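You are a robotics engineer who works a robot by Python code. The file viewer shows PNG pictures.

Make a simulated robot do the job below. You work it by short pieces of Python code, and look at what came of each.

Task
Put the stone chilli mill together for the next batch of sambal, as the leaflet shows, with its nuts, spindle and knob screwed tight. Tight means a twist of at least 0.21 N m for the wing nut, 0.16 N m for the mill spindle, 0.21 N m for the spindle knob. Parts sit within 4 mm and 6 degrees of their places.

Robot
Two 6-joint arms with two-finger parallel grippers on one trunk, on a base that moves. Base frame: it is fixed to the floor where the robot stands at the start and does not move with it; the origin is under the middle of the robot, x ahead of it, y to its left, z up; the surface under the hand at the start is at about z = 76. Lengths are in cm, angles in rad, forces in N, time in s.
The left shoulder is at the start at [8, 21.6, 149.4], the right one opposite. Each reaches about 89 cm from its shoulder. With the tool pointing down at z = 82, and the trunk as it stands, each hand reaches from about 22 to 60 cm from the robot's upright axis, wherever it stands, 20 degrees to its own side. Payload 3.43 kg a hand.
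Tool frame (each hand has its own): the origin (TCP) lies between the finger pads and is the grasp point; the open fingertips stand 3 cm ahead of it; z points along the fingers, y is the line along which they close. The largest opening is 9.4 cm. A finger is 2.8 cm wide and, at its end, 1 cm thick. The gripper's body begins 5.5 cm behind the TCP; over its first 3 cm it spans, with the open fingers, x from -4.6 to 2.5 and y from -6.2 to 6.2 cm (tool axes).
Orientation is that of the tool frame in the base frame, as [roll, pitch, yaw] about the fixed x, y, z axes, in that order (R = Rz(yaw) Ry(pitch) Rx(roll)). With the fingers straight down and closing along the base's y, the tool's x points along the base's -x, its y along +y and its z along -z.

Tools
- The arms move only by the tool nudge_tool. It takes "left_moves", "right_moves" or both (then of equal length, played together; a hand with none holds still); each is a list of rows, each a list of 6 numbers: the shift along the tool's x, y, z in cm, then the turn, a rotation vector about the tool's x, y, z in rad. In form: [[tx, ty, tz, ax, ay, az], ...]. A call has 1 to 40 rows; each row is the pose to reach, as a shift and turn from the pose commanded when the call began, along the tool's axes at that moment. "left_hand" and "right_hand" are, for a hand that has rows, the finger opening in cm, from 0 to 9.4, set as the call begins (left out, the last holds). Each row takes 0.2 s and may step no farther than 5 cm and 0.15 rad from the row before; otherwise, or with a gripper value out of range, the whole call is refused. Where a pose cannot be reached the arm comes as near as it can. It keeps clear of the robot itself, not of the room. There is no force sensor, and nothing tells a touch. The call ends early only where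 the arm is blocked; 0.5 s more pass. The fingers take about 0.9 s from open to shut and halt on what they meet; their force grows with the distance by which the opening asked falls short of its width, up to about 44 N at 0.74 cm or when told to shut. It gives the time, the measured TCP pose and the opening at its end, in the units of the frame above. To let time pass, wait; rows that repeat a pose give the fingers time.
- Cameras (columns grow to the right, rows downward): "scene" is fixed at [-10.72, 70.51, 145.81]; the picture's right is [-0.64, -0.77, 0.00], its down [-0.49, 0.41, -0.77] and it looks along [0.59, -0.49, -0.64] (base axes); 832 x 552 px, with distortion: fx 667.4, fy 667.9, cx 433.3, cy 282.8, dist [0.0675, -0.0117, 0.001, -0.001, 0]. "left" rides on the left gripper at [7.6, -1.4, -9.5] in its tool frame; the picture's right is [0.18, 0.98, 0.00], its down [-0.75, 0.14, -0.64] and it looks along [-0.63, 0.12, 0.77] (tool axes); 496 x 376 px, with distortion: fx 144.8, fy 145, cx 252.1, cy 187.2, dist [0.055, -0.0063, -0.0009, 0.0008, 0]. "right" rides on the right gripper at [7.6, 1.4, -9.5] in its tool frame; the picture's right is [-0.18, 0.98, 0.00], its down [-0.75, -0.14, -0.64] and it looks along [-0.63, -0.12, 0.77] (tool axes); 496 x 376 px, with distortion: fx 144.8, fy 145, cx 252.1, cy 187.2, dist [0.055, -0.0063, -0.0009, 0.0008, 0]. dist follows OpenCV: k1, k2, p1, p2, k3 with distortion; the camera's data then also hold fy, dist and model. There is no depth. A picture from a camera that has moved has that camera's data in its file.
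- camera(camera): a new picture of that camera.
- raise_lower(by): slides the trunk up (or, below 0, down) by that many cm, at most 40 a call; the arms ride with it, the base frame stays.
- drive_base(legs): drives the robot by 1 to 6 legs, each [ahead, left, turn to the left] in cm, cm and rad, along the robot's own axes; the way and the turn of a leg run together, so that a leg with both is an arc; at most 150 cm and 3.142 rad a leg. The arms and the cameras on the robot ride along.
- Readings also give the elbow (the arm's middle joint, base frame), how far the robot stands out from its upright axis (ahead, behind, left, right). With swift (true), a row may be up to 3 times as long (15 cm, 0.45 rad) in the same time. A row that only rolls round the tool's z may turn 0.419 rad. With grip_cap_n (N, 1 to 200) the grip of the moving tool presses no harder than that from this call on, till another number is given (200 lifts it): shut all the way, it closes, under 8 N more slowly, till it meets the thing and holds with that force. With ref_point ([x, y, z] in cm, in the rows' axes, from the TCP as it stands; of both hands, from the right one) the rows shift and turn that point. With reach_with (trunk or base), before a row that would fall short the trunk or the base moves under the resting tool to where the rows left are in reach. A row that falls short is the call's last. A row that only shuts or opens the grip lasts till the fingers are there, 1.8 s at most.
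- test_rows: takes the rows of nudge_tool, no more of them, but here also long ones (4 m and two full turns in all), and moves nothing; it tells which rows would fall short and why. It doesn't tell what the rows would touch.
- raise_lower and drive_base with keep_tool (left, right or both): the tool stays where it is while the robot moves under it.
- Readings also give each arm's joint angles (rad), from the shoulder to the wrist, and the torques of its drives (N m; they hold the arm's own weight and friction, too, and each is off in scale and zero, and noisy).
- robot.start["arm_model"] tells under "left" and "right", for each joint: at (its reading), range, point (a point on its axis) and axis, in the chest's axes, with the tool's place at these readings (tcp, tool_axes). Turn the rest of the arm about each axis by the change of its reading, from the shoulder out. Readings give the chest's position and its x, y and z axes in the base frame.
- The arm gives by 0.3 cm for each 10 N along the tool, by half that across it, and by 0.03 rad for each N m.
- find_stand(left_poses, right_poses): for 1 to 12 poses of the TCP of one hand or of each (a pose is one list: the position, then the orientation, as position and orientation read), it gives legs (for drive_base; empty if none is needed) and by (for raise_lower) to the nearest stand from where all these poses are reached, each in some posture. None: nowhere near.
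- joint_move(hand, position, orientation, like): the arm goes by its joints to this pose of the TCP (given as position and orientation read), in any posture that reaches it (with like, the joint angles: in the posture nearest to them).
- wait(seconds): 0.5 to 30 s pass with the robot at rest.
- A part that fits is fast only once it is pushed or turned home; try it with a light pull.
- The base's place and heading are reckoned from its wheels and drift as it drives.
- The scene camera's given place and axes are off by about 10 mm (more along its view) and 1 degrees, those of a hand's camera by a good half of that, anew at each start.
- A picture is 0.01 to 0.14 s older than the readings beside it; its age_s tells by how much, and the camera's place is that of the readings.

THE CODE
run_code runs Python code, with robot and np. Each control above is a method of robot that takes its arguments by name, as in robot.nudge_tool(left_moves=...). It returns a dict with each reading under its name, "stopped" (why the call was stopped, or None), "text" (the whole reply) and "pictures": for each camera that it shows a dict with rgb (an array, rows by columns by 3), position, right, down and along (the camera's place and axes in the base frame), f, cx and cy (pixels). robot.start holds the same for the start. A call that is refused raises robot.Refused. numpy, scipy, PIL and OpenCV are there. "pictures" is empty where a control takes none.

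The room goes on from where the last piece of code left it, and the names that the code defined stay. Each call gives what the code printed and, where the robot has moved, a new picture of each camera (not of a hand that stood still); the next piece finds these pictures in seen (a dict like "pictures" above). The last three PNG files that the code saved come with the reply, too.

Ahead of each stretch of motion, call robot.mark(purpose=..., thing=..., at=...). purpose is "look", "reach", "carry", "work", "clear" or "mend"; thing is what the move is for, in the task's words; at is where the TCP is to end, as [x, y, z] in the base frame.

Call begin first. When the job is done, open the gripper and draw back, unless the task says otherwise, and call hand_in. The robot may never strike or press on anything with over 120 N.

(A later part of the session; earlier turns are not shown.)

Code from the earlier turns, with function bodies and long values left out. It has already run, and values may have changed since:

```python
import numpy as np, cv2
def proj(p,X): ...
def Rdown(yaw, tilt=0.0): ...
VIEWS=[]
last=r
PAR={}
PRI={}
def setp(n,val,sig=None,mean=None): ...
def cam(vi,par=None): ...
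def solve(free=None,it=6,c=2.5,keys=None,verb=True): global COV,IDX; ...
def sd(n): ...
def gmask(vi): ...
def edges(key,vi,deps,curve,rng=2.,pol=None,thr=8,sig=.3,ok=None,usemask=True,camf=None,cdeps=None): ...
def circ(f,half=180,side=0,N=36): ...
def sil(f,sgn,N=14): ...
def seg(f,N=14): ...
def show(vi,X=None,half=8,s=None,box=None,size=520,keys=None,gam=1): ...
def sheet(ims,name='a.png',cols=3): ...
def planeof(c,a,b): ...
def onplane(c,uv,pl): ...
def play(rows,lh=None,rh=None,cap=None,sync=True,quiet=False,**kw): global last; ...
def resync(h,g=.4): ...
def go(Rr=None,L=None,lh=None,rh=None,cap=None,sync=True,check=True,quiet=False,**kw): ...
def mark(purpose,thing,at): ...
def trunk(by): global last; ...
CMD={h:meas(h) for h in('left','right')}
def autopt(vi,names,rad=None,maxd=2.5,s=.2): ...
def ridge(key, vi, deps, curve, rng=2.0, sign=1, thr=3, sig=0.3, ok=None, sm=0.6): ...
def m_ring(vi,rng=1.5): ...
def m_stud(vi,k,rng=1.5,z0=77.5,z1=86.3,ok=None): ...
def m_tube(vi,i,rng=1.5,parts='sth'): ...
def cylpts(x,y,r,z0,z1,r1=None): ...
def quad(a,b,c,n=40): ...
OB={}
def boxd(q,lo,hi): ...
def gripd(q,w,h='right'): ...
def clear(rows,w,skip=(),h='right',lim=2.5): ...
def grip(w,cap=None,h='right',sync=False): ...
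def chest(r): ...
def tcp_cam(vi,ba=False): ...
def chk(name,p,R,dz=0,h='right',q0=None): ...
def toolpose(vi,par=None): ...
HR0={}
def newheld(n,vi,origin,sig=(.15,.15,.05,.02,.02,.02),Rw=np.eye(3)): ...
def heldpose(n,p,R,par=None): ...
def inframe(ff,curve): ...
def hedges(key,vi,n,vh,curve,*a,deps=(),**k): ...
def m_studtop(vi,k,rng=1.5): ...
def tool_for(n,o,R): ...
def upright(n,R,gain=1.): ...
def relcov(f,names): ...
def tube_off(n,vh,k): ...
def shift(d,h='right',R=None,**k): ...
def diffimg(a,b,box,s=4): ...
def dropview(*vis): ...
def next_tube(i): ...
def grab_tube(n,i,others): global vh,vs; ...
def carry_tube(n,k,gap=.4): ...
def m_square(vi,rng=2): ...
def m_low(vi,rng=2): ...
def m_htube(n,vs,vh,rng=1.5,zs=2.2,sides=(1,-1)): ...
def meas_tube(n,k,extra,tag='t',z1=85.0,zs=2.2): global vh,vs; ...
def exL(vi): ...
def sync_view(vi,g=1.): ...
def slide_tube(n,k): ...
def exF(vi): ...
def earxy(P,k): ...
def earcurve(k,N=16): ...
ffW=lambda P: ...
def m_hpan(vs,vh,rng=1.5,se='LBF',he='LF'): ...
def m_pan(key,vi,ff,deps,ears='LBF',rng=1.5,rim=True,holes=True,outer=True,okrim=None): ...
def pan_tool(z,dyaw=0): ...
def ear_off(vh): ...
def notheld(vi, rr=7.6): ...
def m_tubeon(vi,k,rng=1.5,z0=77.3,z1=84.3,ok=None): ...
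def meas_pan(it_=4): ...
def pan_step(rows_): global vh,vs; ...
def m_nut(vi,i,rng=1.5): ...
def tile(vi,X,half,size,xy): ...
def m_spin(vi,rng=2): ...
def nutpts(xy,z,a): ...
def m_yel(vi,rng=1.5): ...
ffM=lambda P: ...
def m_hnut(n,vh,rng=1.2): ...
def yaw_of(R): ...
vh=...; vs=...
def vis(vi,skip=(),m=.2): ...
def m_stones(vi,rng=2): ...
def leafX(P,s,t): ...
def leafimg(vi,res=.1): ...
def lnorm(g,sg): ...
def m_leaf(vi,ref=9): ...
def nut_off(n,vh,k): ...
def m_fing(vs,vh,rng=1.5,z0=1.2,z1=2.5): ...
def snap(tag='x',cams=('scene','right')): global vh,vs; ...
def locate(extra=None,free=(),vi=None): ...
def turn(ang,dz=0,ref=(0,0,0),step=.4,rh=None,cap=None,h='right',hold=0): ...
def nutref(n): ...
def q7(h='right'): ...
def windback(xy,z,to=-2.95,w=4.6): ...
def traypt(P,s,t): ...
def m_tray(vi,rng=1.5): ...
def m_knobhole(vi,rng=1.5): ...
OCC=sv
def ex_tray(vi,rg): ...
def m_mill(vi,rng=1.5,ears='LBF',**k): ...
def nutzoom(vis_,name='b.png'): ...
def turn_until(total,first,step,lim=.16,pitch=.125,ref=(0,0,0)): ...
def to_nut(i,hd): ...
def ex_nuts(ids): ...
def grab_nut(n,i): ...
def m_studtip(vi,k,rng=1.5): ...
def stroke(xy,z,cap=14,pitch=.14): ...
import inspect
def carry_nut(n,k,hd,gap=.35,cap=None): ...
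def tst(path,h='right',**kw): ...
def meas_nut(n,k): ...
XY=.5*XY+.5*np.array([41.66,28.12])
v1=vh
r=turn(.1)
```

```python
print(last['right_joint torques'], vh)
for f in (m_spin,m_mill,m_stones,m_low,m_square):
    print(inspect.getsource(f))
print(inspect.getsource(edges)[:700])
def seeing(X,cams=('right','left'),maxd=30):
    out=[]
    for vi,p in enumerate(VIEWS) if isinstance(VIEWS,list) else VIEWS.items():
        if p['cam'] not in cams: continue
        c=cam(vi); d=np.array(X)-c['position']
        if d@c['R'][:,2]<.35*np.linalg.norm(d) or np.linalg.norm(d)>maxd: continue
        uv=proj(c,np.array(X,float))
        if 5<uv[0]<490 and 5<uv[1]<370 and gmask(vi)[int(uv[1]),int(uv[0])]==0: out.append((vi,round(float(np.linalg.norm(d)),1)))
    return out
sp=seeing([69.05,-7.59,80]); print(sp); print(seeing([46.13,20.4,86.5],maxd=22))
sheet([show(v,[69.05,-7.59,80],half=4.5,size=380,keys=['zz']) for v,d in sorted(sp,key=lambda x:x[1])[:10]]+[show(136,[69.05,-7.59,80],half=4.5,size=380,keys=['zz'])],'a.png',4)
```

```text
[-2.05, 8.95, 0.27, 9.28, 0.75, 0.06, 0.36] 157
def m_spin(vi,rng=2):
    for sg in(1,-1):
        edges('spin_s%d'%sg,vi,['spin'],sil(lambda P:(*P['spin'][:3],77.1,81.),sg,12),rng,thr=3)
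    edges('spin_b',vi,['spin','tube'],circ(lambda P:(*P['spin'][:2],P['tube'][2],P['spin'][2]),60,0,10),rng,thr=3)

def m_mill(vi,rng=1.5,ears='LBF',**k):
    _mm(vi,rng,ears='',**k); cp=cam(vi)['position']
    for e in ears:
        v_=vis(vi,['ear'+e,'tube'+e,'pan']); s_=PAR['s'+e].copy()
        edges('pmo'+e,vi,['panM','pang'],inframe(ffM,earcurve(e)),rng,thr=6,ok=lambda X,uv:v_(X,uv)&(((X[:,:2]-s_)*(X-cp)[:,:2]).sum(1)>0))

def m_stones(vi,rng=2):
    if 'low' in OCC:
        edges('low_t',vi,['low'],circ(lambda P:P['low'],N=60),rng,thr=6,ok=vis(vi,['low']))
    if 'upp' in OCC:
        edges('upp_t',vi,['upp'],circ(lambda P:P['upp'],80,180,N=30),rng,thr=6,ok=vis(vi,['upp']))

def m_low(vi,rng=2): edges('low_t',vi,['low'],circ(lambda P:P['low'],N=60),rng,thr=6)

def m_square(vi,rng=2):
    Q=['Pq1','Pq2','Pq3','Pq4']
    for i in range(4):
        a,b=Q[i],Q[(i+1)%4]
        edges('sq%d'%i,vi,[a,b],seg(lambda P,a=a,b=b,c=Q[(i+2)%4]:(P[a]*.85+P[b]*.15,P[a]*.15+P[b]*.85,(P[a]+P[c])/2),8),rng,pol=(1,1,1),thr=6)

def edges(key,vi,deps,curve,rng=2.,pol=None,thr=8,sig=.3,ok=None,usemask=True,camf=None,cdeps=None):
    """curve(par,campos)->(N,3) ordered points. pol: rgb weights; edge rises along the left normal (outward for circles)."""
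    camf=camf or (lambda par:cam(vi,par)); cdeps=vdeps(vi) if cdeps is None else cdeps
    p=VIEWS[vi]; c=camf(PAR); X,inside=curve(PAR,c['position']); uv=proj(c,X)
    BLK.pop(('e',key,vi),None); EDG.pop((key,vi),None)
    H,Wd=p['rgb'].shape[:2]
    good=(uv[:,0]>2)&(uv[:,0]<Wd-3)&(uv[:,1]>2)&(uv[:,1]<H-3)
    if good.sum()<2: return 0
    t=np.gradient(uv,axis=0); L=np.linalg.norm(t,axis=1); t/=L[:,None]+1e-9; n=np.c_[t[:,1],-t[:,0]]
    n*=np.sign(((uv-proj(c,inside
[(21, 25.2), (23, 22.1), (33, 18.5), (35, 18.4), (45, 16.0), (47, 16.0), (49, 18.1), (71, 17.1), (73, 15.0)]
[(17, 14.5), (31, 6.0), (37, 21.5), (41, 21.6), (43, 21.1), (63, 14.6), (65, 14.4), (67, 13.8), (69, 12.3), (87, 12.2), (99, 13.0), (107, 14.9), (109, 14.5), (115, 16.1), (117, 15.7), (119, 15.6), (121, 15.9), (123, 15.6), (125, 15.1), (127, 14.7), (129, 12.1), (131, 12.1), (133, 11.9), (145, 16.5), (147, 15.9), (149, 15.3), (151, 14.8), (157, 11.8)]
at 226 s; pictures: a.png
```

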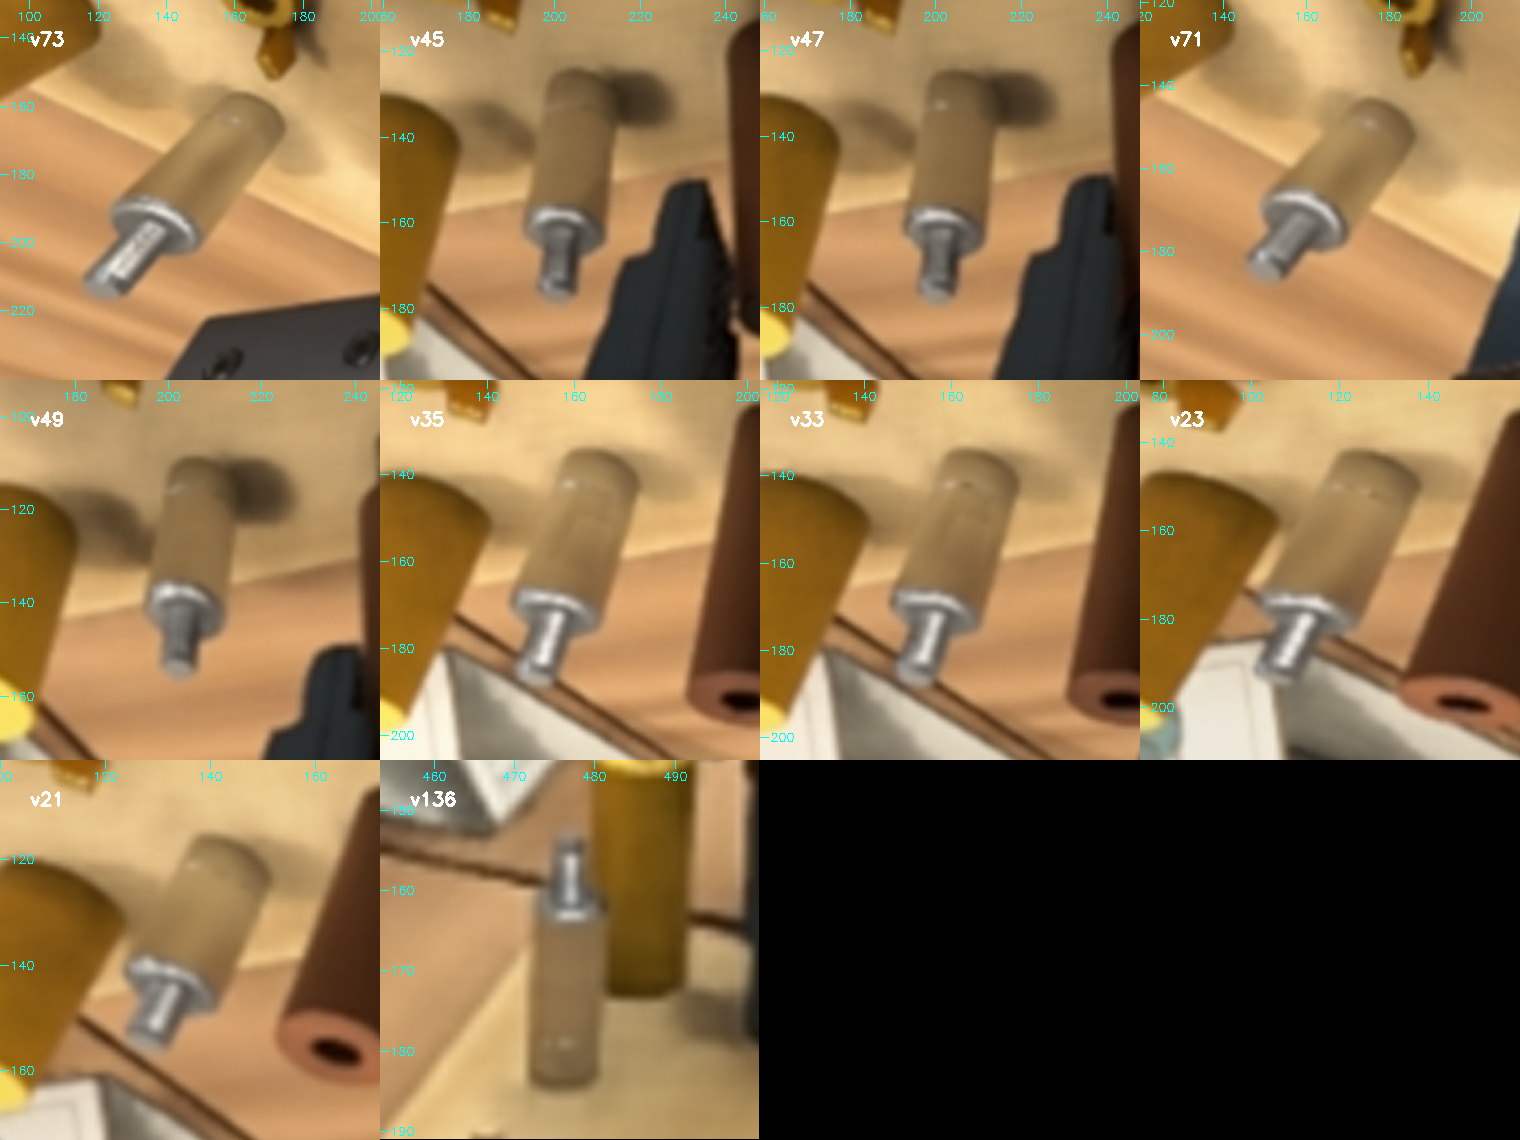

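```python
def m_spin2(vi,rng=2):
    m_spin(vi,rng)
    edges('spin_t',vi,['spin'],circ(lambda P:(*P['spin'][:2],P['spin'][5],P['spin'][4]-.05),80,180,10),rng,thr=5)
    for sd_ in(120,-120): edges('spin_u%d'%sd_,vi,['spin'],circ(lambda P:(*P['spin'][:2],P['spin'][3],P['spin'][2]-.03),22,sd_,5),rng,thr=5)
    for sg in(1,-1): edges('spin_v%d'%sg,vi,['spin'],sil(lambda P:(*P['spin'][:2],P['spin'][4],82.1,82.7),sg,4),rng,thr=5)
PAR['spin'][3]=81.25; PRI['spin']=(PAR['spin'].copy(),np.array([1,1,.2,1,.1,1.]))
SV=[21,23,33,35,45,47,49,71,73,136]
for it in range(3):
    for v in SV: m_spin2(v,2 if it<2 else 1.2)
    solve(['spin'],verb=False)
print(PAR['spin'],sd('spin'))
sheet([show(v,[69.05,-7.59,80],half=4.5,size=380,keys=['spin']) for v in (73,45,35,136)],'a.png',4)
BV=[63,69,87,99,107,115,127,129,133,145,151,157]
sheet([show(v,[46.13,20.4,85.5],half=3.2,size=380,keys=['zz']) for v in BV]+[show(v,[46.13,20.4,85.5],half=3.2,size=380,keys=['zz']) for v in (136,)],'b.png',5)
```

```text
[69.058 -7.584  0.884 81.318  0.382 83.01 ] [0.004 0.002 0.002 0.009 0.004 0.009]
at 226 s; pictures: a.png, b.png
```

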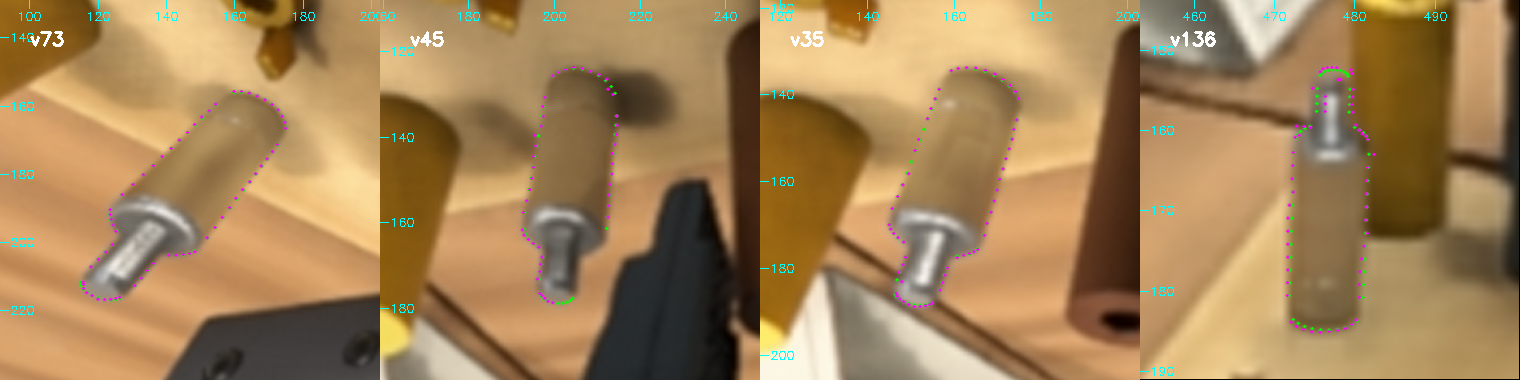

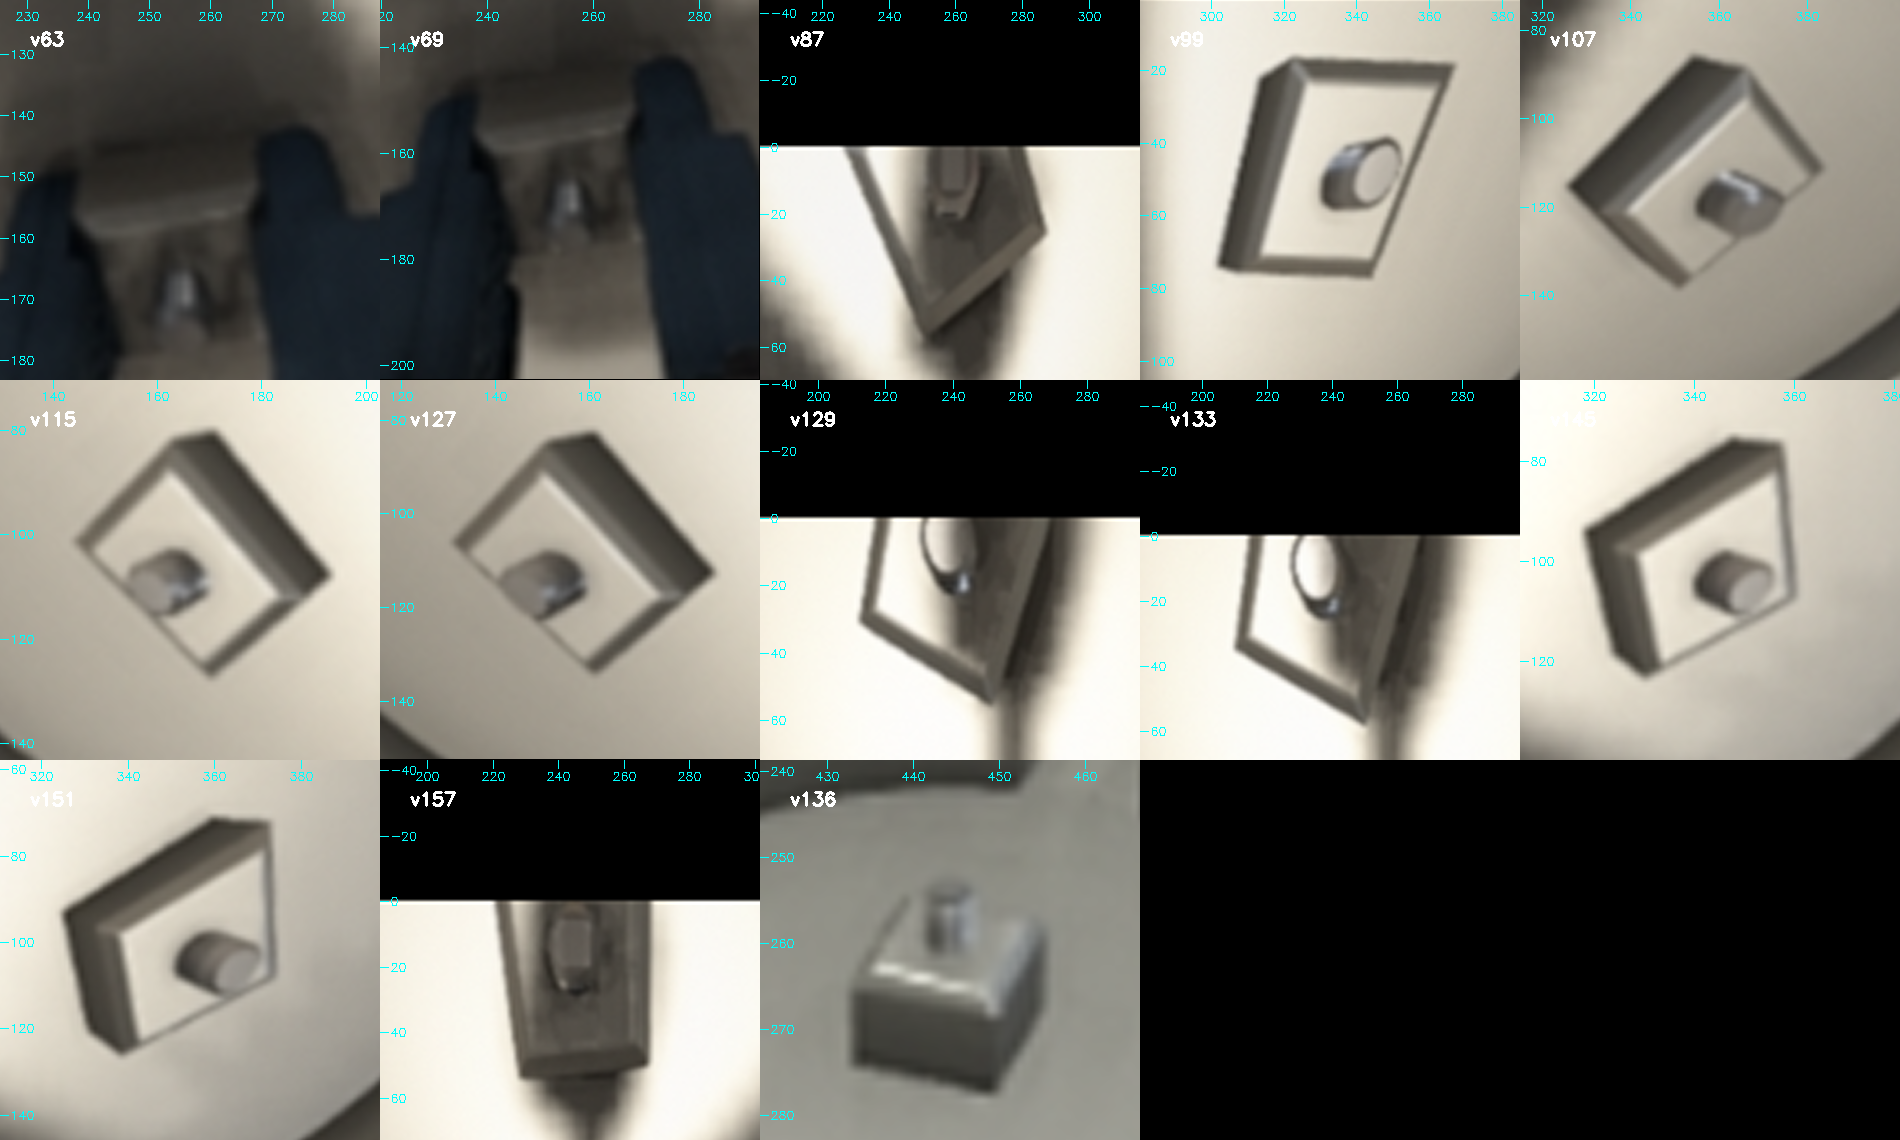

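```python
setp('boss',[46.13,20.40,.521,1.275,83.85,85.55,1.05,85.8],[1,1,.2,.2,1,1,.2,1]); setp('bst',[.38,86.8],[.1,1])
def sqedge(f,i,N=8,t0=.75):
    def g(P):
        x,y,yaw,a,z=f(P); n=np.array([np.cos(yaw+i*np.pi/2),np.sin(yaw+i*np.pi/2),0]); t=np.array([-n[1],n[0],0]); c=np.array([x,y,z])
        return c+a*n-t0*a*t,c+a*n+t0*a*t,c
    return seg(g,N)
def m_boss(vi,rng=1.5,stud=True,top=True):
    cp=cam(vi)['position']; B=PAR['boss']
    for i in range(4):
        n=np.array([np.cos(B[2]+i*np.pi/2),np.sin(B[2]+i*np.pi/2)]); s=(cp[:2]-B[:2])@n-B[3]
        if s>1: edges('boss_b%d'%i,vi,['boss'],sqedge(lambda P:P['boss'][[0,1,2,3,4]],i),rng,pol=(1,1,1),thr=6)
        if s<0 and -s<.75*(cp[2]-B[5]): edges('boss_s%d'%i,vi,['boss'],sqedge(lambda P:P['boss'][[0,1,2,3,5]],i),rng,pol=(1,1,1),thr=6)
        if top and -s<.4*(cp[2]-B[5]): edges('boss_t%d'%i,vi,['boss'],sqedge(lambda P:P['boss'][[0,1,2,6,7]],i),rng,pol=(-1,-1,-1),thr=6)
    if stud:
        edges('boss_sb',vi,['boss','bst'],circ(lambda P:(*P['boss'][[0,1,7]],P['bst'][0]),80,0,10),rng,pol=(1,1,1),thr=6)
        edges('boss_st',vi,['boss','bst'],circ(lambda P:(*P['boss'][:2],P['bst'][1],P['bst'][0]-.03),80,180,10),rng,pol=(1,1,1),thr=6)
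        for sg in(1,-1): edges('boss_ss%d'%sg,vi,['boss','bst'],sil(lambda P:(*P['boss'][:2],P['bst'][0],85.95,86.5),sg,4),rng,pol=(1,1,1),thr=6)
BV=[99,107,109,115,117,127,145,147,149,151]
for it in range(5):
    for v in BV: m_boss(v,3 if it<2 else 1.5)
    m_boss(136,2 if it<2 else 1.2,top=False)
    solve(['boss','bst'],verb=False)
print(PAR['boss'],sd('boss'),PAR['bst'],sd('bst'))
solve(['boss','bst','panM','low','sL','sB','sF']+['v%d'%v for v in BV])
print(PAR['boss'],sd('boss'),PAR['bst'],sd('bst'),PAR['panM'])
sheet([show(v,[46.13,20.4,85.5],half=3.2,size=460,keys=['boss']) for v in (99,107,115,127,145,151,136)],'b.png',4)
```

```text
[46.099 20.42   0.516  1.24  83.68  85.59   1.022 85.645] [0.002 0.002 0.002 0.004 0.014 0.011 0.002 0.007] [ 0.373 86.915] [0.003 0.011]
rms 0.51 N 4193
[46.093 20.412  0.516  1.264 83.721 85.521  1.031 85.628] [0.005 0.005 0.002 0.005 0.016 0.015 0.002 0.011] [ 0.376 86.89 ] [0.003 0.013] [46.129 20.409 85.284  0.522]
at 226 s; pictures: b.png
```

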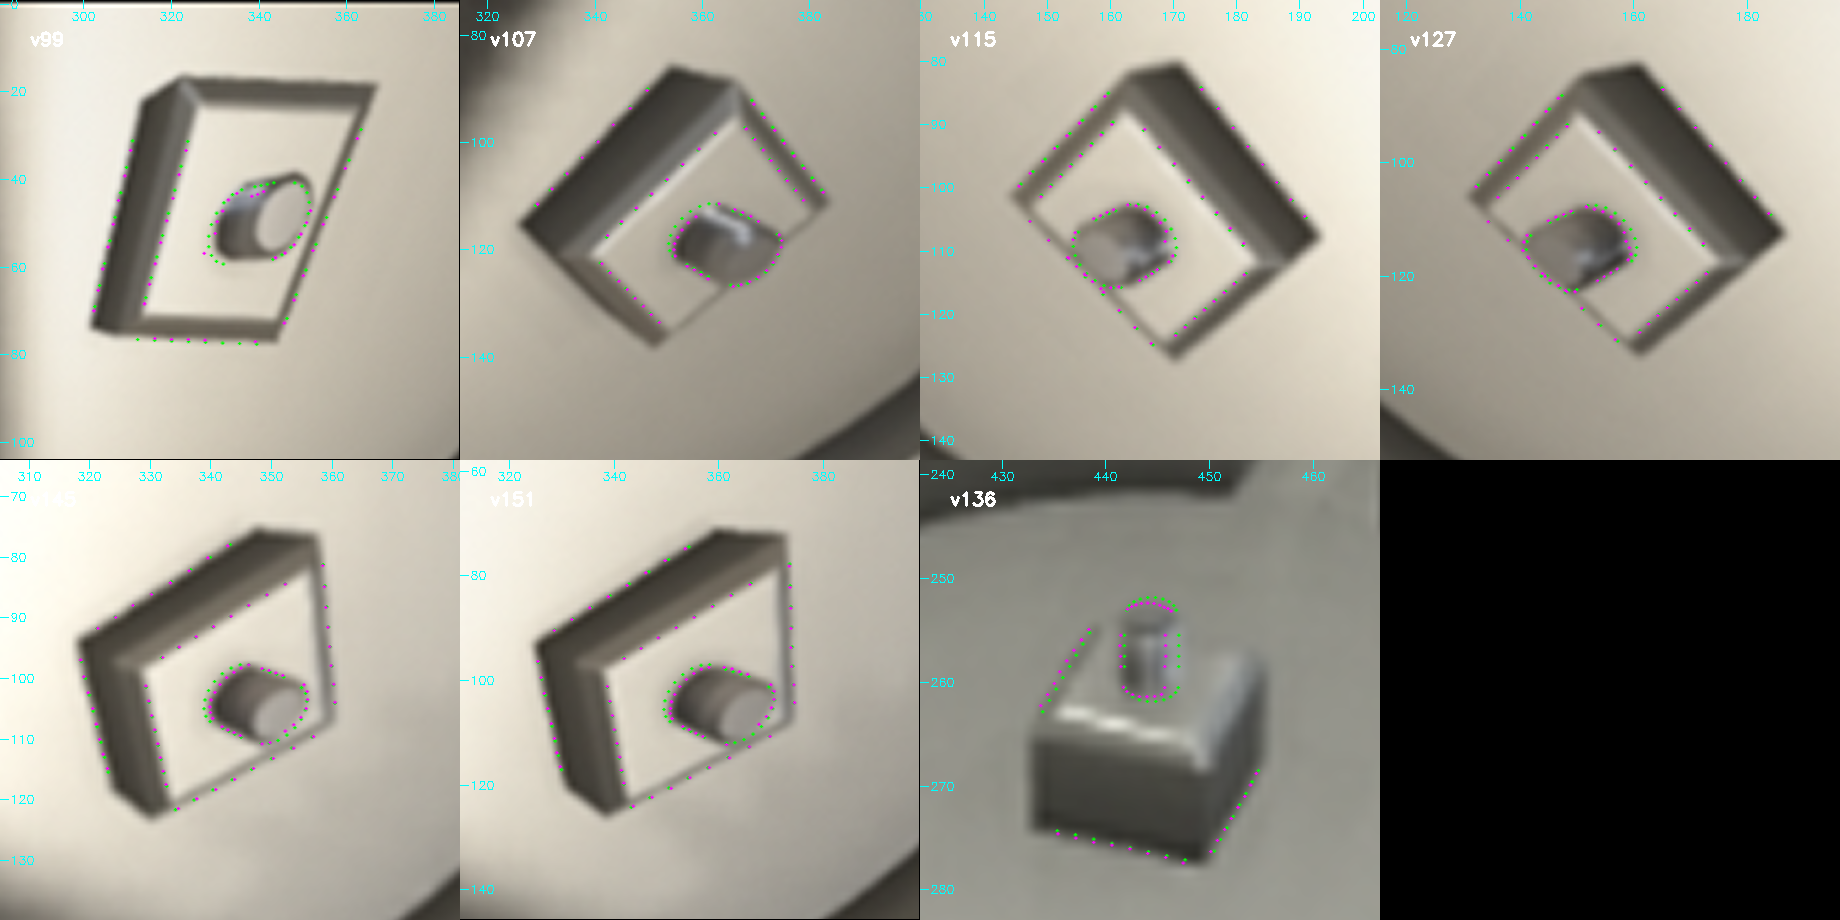

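```python
OB['nut3']=nutpts(PAR['sL'],85.3,yaw_of(CMD['right'][1])); OCC['nutL']=(*PAR['sL'],1.5,85.3,87.3)
print(np.degrees(yaw_of(CMD['right'][1])), np.array(last['right_position'])-CMD['right'][0] if 'right_position' in last else list(last.keys()))
hd=np.radians(116); g=np.r_[PAR['spin'][:2],81.8]; Rn=Rdown(hd,0)
chk('spin',g,Rn); chk('mill',np.r_[PAR['boss'][:2],92.5],Rdown(np.radians(205),0)); chk('mill',np.r_[PAR['boss'][:2],94],Rdown(np.radians(205),0))
p0,R0=CMD['right']
path=[(p0+[0,0,3.6],R0),(np.r_[(.15*p0+.85*g)[:2],92],Rn),(g+[0,0,6],Rn),(g+[0,0,3],Rn),(g,Rn)]; vv=[2.5,4.5,3.5,2.5,1.3]
t,rows=tst(path,v=vv,w=.14); print(t,len(rows)); clear(rows,3.6,lim=2)
```

```text
125.99738365050756 [0.045 0.127 0.127]
spin 0 [ 0.41  0.26  0.    1.25 -0.   -1.5  -1.99] err 0.00 margin 0.51 j6 elbow [ 31. -24. 108.]
mill 0 [-0.51  0.03  0.    1.87 -0.   -1.9  -2.63] err 0.00 margin 0.11 j6 elbow [ 23. -16. 106.]
mill 0 [-0.51  0.04  0.    1.9  -0.   -1.95 -2.63] err 0.00 margin 0.06 j6 elbow [ 23. -16. 106.]
every row is in reach 18
clearance {('studL', 'tip'): (1.39, 0), ('tube2', 'tip'): (1.86, 0), ('pan', 'tip'): (1.22, 0), ('nut3', 'tip'): (1.01, 0), ('spindle', 'tip'): (0.79, 15), ('spindle', 'finger'): (0.79, 17)}
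at 226 s; pictures: scene
```

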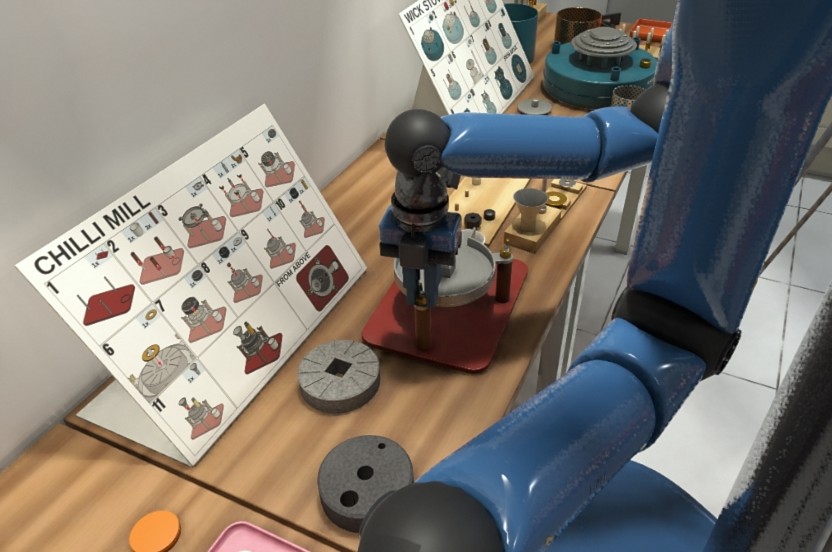

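```python
CMD['right']=(CMD['right'][0]+[.03,.1,.1],CMD['right'][1]); p0,R0=CMD['right']
mark('clear','wing nut',p0+[0,0,3.6]); grip(3.6)
path=[(p0+[0,0,3.6],R0),(np.r_[(.15*p0+.85*g)[:2],92],Rn),(g+[0,0,6],Rn),(g+[0,0,3],Rn),(g,Rn)]
mark('reach','mill spindle',g)
r=go(path,v=vv,w=.14,sync=False); assert r
snap(); locate(lambda vi,rg:(ex_tray(vi,rg),m_spin2(vi,rg)))
p,R=toolpose(vh); print('spin in tool',(np.r_[PAR['spin'][:2],PAR['tube'][2]]-p)@R,PAR['v%d'%vh], p-CMD['right'][0])
sheet([show(vh,np.r_[PAR['spin'][:2],80],half=5,size=600),show(vh,box=(0,0,496,376),size=800)],'a.png',2)
```

```text
right t=226.6 at [41.4  28.09 88.89] W [49.39  7.96 88.89] err [-0.29 -0.13  0.15] [-0.002 -0.005 -0.   ] w 3.57 q [-0.716, 0.138, 0.0, 1.623, 0.0, -1.758, -1.047] tq [-0.6, 8.27, 0.22, 7.96, -0.01, -0.14, -0.08] chest [8.65, 7.31, 142.34]
right t=230.7 at [68.94 -7.49 81.92] W [ 59.32 -35.92  81.92] err [-0.12  0.09  0.12] [0.006 0.001 0.001] w 3.57 q [0.408, 0.25, 0.0, 1.255, 0.005, -1.506, -2.0] tq [-0.76, 10.08, 0.2, 7.4, 0.03, -0.15, -0.02] chest [8.67, 7.28, 142.34]
views x {'scene': 158, 'right': 159}
spin in tool [ 0.091 -0.133  5.116] [-0.001 -0.    -0.     0.081 -0.032  0.052] [-0.167 -0.014  0.022]
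at 231 s; pictures: scene, right, a.png
```

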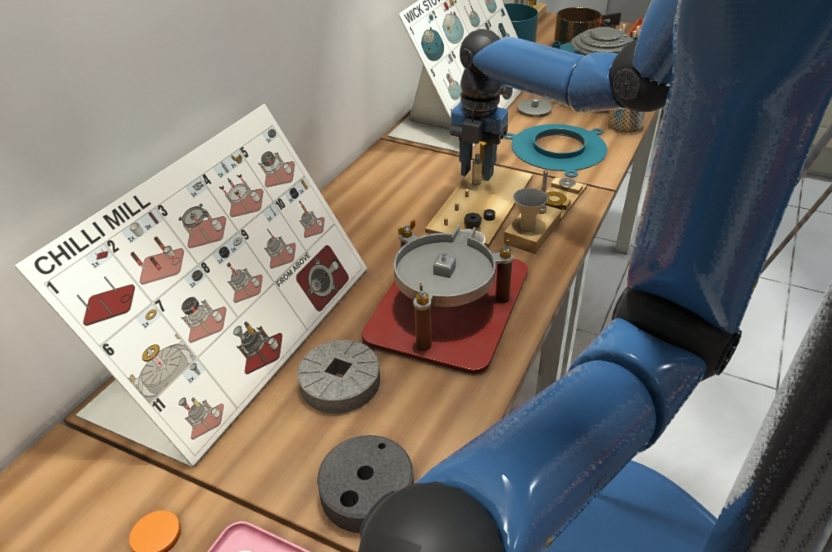

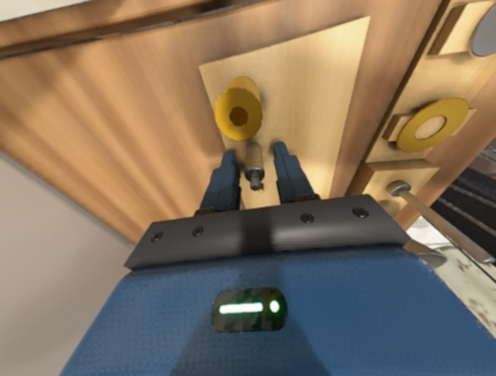

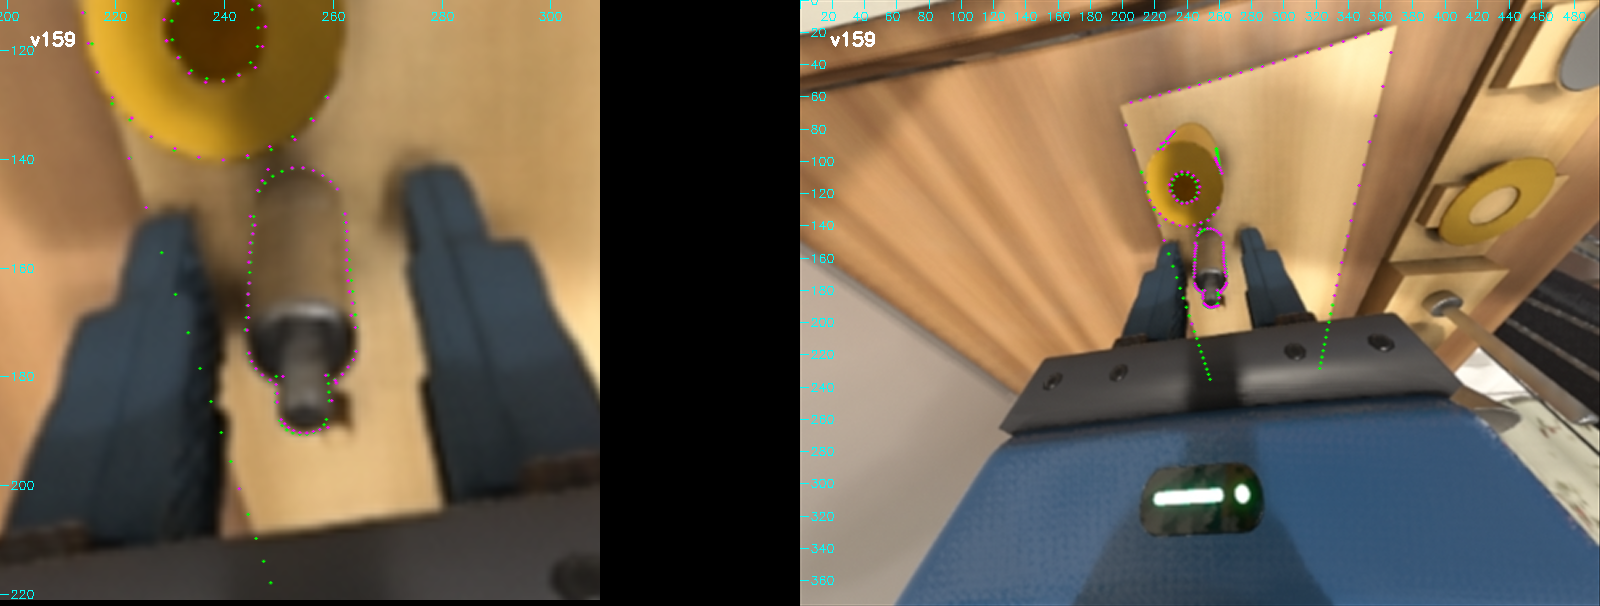

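```python
p,R=toolpose(vh); q=(np.r_[PAR['spin'][:2],PAR['tube'][2]]-p)@R; sync_view(vh,.7)
CM=CMD['right']; tgt=(CM[0]+.65*R@[q[0],q[1],0],CM[1])
play({'right':[tgt,tgt]},rh=0,cap=35,sync=False)
def m_hspin(n,vh,rng=1.2,bottom=True):
    S=PAR['spin'].copy(); z0=PAR['tube'][2]; h1=S[3]-z0; h2=S[5]-z0
    if bottom: hedges('b',vh,n,vh,circ(lambda P:(0,0,0,S[2]),55,0,10),rng,thr=3,usemask=False)
    hedges('t',vh,n,vh,circ(lambda P:(0,0,h2,S[4]-.05),80,180,10),rng,thr=5,usemask=False)
    for sg in(1,-1):
        hedges('v%d'%sg,vh,n,vh,sil(lambda P:(0,0,S[4],h1+.9,h2-.25),sg,4),rng,thr=5,usemask=False)
        if bottom: hedges('s%d'%sg,vh,n,vh,sil(lambda P:(0,0,S[2],.1,1.),sg,4),rng,thr=3,usemask=False)
snap(); OCC.pop('spin'); locate(ex_tray)
p,R=toolpose(vh); q=(np.r_[PAR['spin'][:2],PAR['tube'][2]]-p)@R; print(q)
newheld('HS',vh,p+R@[q[0],0,q[2]],(.08,.08,.05,.015,.015,.02))
for it in range(2): m_hspin('HS',vh); solve(['HS'],verb=False)
print('in tool',HR0['HS']@PAR['HS'][:3],HR0['HS']@PAR['HS'][3:],heldpose('HS',np.zeros(3),np.eye(3))[1][:,2]); OB.pop('spindle',None)
sheet([show(vh,box=(225,130,285,200),size=600,gam=.8)],'a.png',1)
```

```text
sync [-0.17 -0.01  0.02] [ 0.007 -0.002  0.004]
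right t=231.7 at [69.16 -7.68 81.91] W [ 59.43 -36.19  81.91] err [ 0.11 -0.07  0.09] [ 0.002  0.002 -0.001] w 1.71 q [0.41, 0.255, 0.0, 1.25, 0.005, -1.504, -2.002] tq [-0.9, 10.25, 0.22, 7.36, 0.0, -0.14, 0.0] chest [8.67, 7.29, 142.34]
views x {'scene': 160, 'right': 161}
[-0.025 -0.048  5.091]
in tool [-0.012 -0.025  5.092] [ 0.009 -0.002 -0.   ] [-0.002  0.006 -1.   ]
at 232 s; pictures: scene, right, a.png
```

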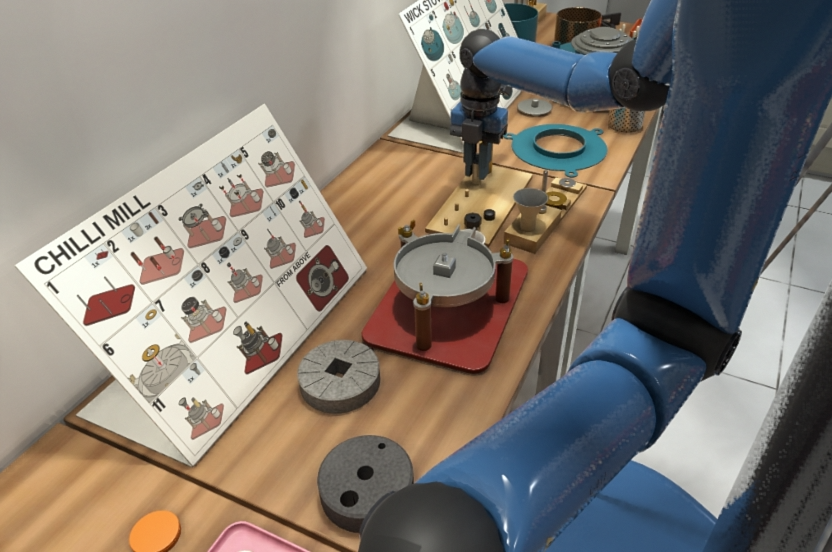

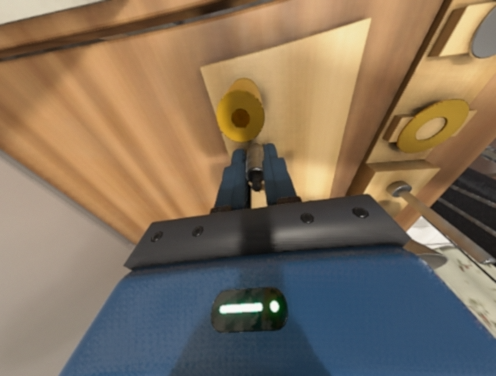

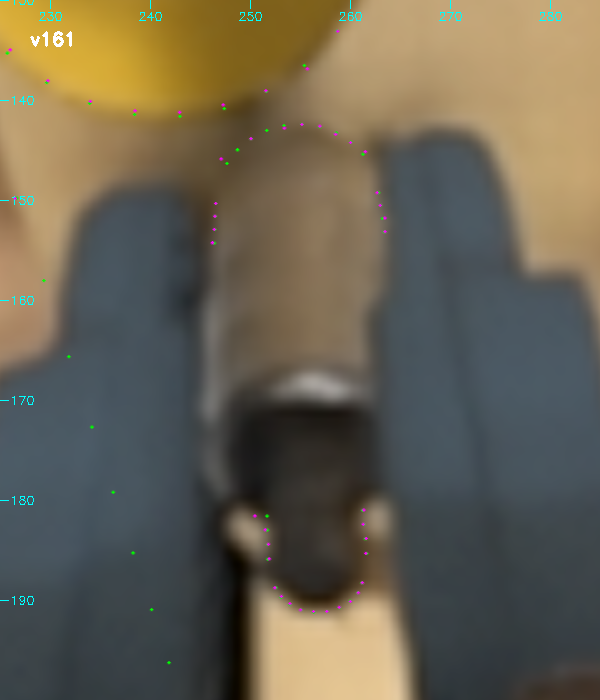

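```python
sync_view(vh,.5)
p0,R0=CMD['right']; y0=yaw_of(R0); hd=np.radians(209.6); R1=Rdown(hd,0); f=lambda t:Rdown(y0+(hd-y0)*t,0)
pB=tool_for('HS',[*PAR['boss'][:2],PAR['bst'][1]+.35],R1); zt=93.5
path=[(p0+[0,0,2.5],f(0)),(p0+[0,0,4.5]+(pB-p0)*[.02,.02,0],f(.05)),(np.r_[(.65*p0+.35*pB)[:2],zt-.5],f(.45)),(np.r_[(.03*p0+.97*pB)[:2],zt],R1),(pB,R1)]
vv=[1.6,3,4.5,4.5,.7]
t,rows=tst(path,v=vv,w=.14); print(t,len(rows)); clear(rows,1.8,lim=2)
def heldclear(rows,n,pts,skip=(),lim=2.5):
    best={}
    for i,(p,R) in enumerate(rows):
        o,A=heldpose(n,p,R); Y=pts@A.T+o
        for k,X in OB.items():
            if k in skip: continue
            d=np.sqrt(((X[:,None]-Y[None])**2).sum(2).min())
            if d<lim and d<best.get(k,(99,))[0]: best[k]=(round(float(d),2),i)
    print('held clearance',best)
heldclear(rows,'HS',cylpts(0,0,.88,0,2))
assert 'every row' in t
mark('carry','mill spindle',pB)
r=go(path,v=vv,w=.14,sync=False)
def meas_spin(stud=False):
    snap(); locate(lambda vi,rg:m_boss(vi,rg,stud=False))
    for it in range(2): m_hspin('HS',vh); solve(['HS','v%d'%vh],verb=False)
    d,s=relcov(lambda P:heldpose('HS',*toolpose(vh,P),P)[0]-np.r_[P['boss'][:2],P['bst'][1]],['HS','v%d'%vh])
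    print('bottom minus stud top',d,'+-',s,'axis',heldpose('HS',*toolpose(vh))[1][:,2],'tool-cmd',toolpose(vh)[0]-CMD['right'][0],HR0['HS']@PAR['HS'][:3])
    sheet([show(vh,box=(220,110,290,200),size=550,gam=.7),show(vs,np.r_[PAR['boss'][:2],87],half=4,size=700)],'a.png',2); return d
d=meas_spin()
```

```text
sync [-0.02 -0.04 -0.02] [0.001 0.    0.002]
every row is in reach 18
clearance {}
held clearance {'pan': (0.71, 17)}
right t=235.6 at [46.16 20.42 92.19] W [50.47 -1.   92.19] err [ 0.04  0.02 -0.14] [-0.009 -0.002 -0.006] w 1.74 q [-0.511, 0.035, 0.0, 1.854, -0.005, -1.895, -2.71] tq [-0.71, 7.01, 0.28, 8.59, 0.05, -0.12, 0.02] chest [8.68, 7.3, 142.34]
views x {'scene': 162, 'right': 163}
bottom minus stud top [ 0.216 -0.044  0.151] +- [0.023 0.019 0.048] axis [0.003 0.002 1.   ] tool-cmd [ 0.227 -0.    -0.198] [-0.021 -0.012  5.094]
at 236 s; pictures: scene, right, a.png
```

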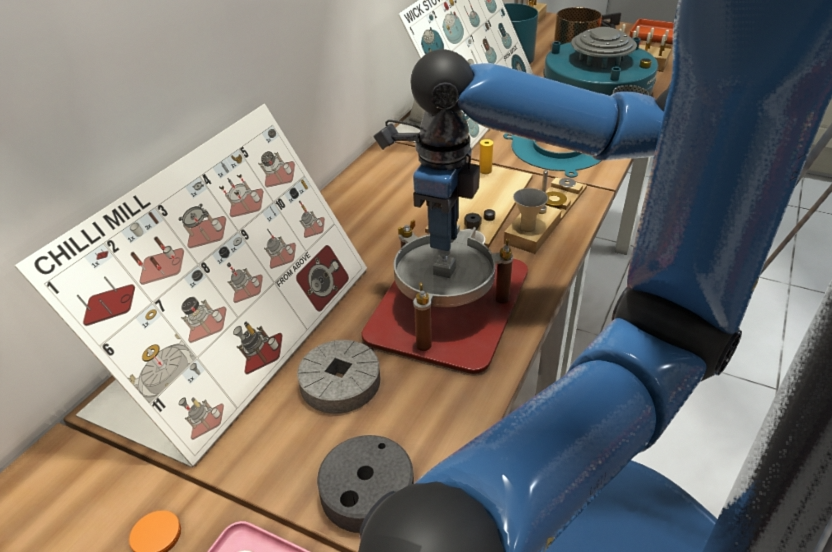

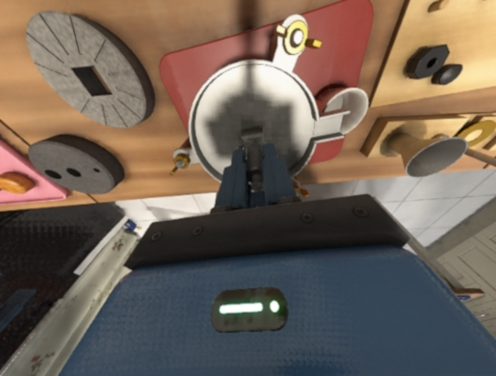

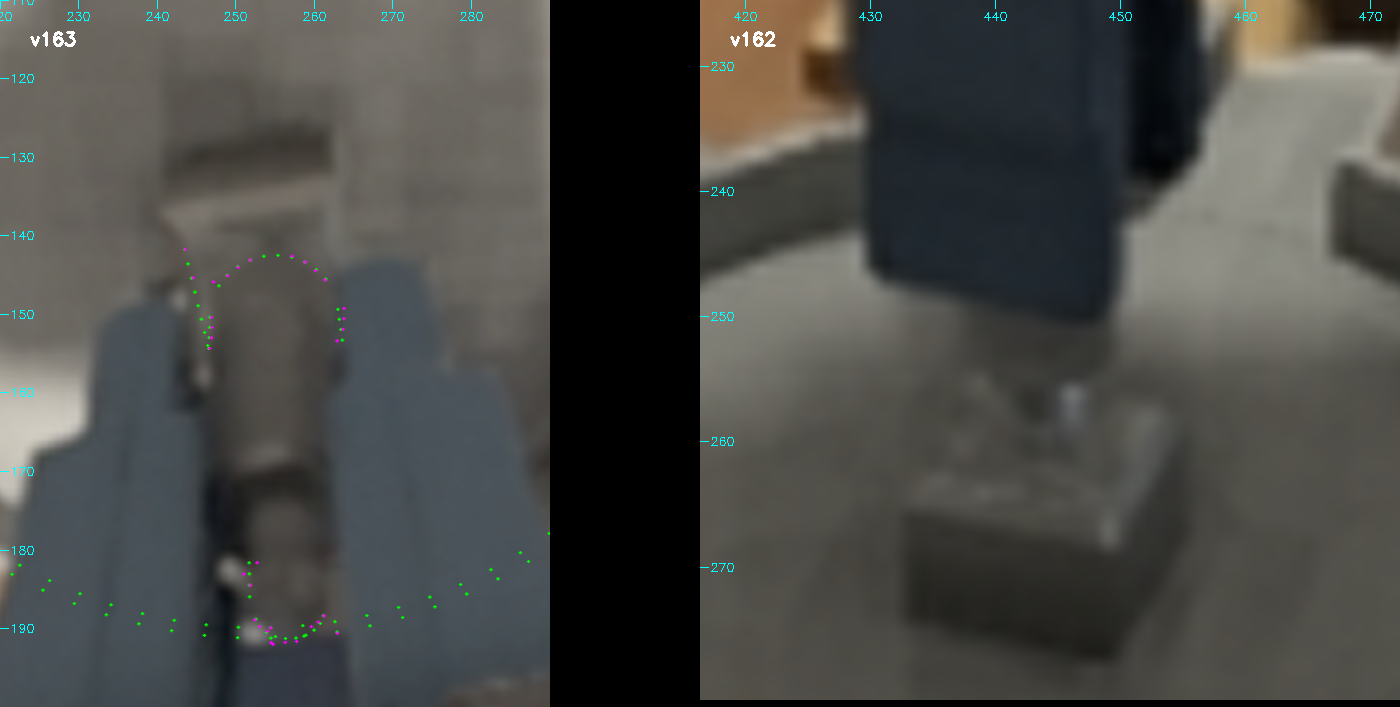

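```python
shift([-.18,.04,-.03],n=1)
d=meas_spin()
```

```text
right t=236.2 at [45.94 20.45 92.21] W [50.28 -0.88 92.21] err [ 0.    0.01 -0.09] [-0.009 -0.002 -0.006] w 1.74 q [-0.517, 0.031, 0.0, 1.857, -0.005, -1.895, -2.705] tq [-1.0, 7.0, 0.18, 8.63, 0.01, -0.34, 0.0] chest [8.68, 7.3, 142.34]
views x {'scene': 164, 'right': 165}
bottom minus stud top [ 0.008 -0.006  0.124] +- [0.022 0.017 0.048] axis [-0.001 -0.     1.   ] tool-cmd [ 0.188 -0.007 -0.197] [-0.019 -0.014  5.091]
at 236 s; pictures: scene, a.png
```

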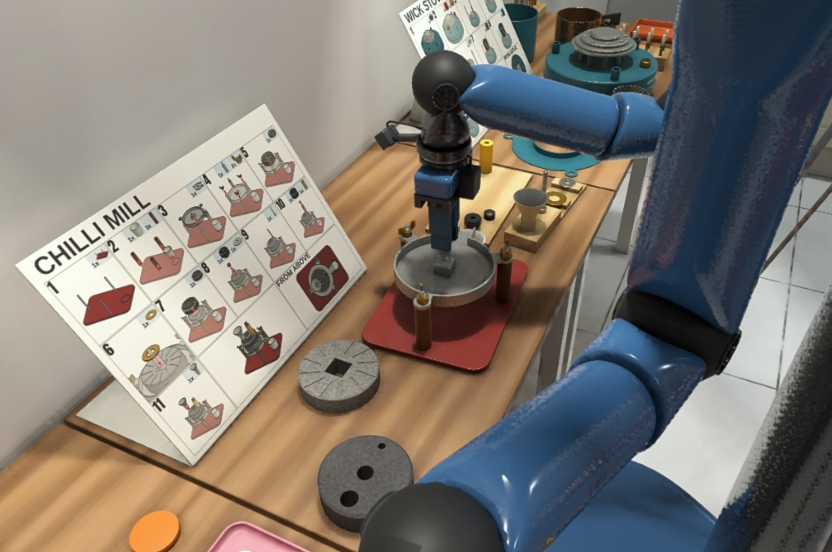

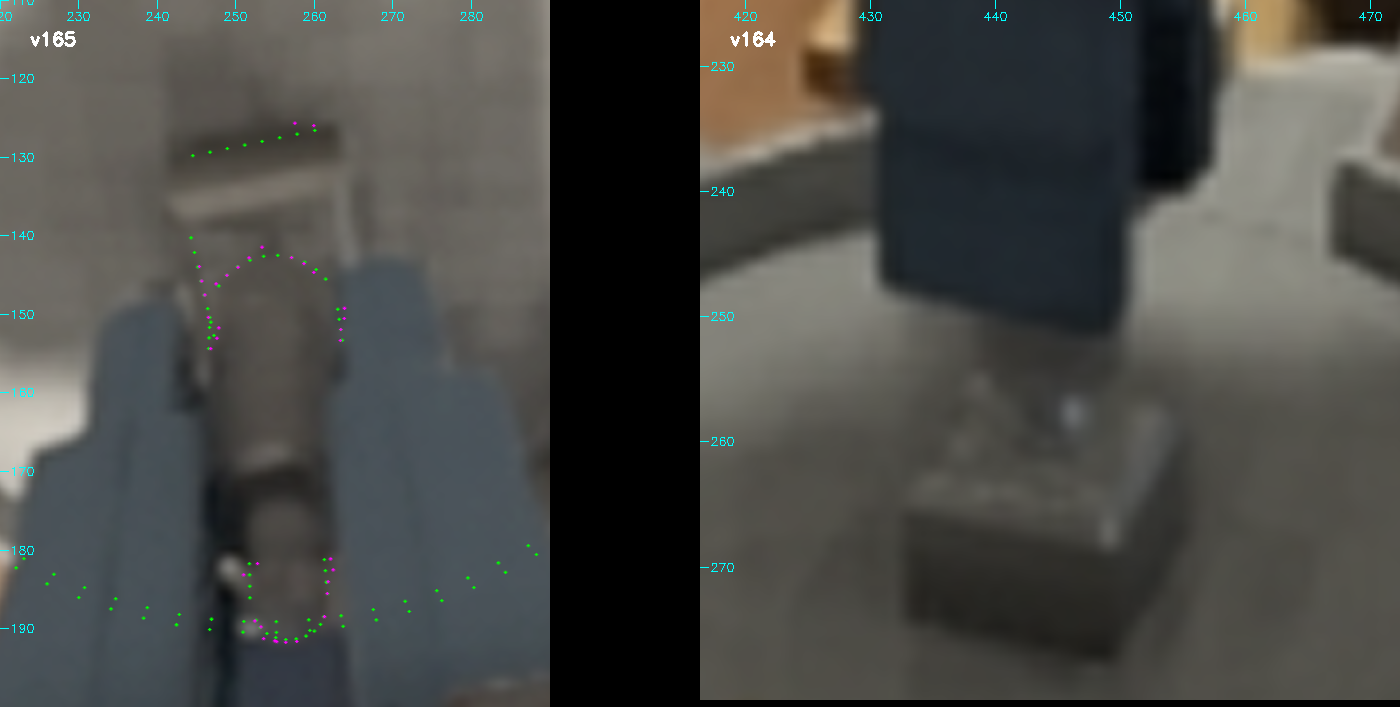

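```python
sync_view(vh,1.)
mark('work','mill spindle',[*PAR['boss'][:2],91.0])
shift([0,0,-.6],n=3)
d=meas_spin()
```

```text
sync [ 0.19 -0.01 -0.2 ] [-0.005 -0.    -0.001]
right t=237.2 at [46.13 20.59 91.71] W [50.51 -0.83 91.71] err [0.01 0.16 0.21] [-0.006 -0.002 -0.005] w 1.74 q [-0.515, 0.031, 0.0, 1.845, -0.003, -1.881, -2.705] tq [-0.72, 7.69, 0.19, 8.26, 0.0, -0.2, -0.02] chest [8.68, 7.3, 142.34]
views x {'scene': 166, 'right': 167}
bottom minus stud top [ 0.017  0.026 -0.302] +- [0.021 0.016 0.047] axis [0.    0.001 1.   ] tool-cmd [0.011 0.038 0.173] [-0.019 -0.007  5.09 ]
at 237 s; pictures: scene, right, a.png
```

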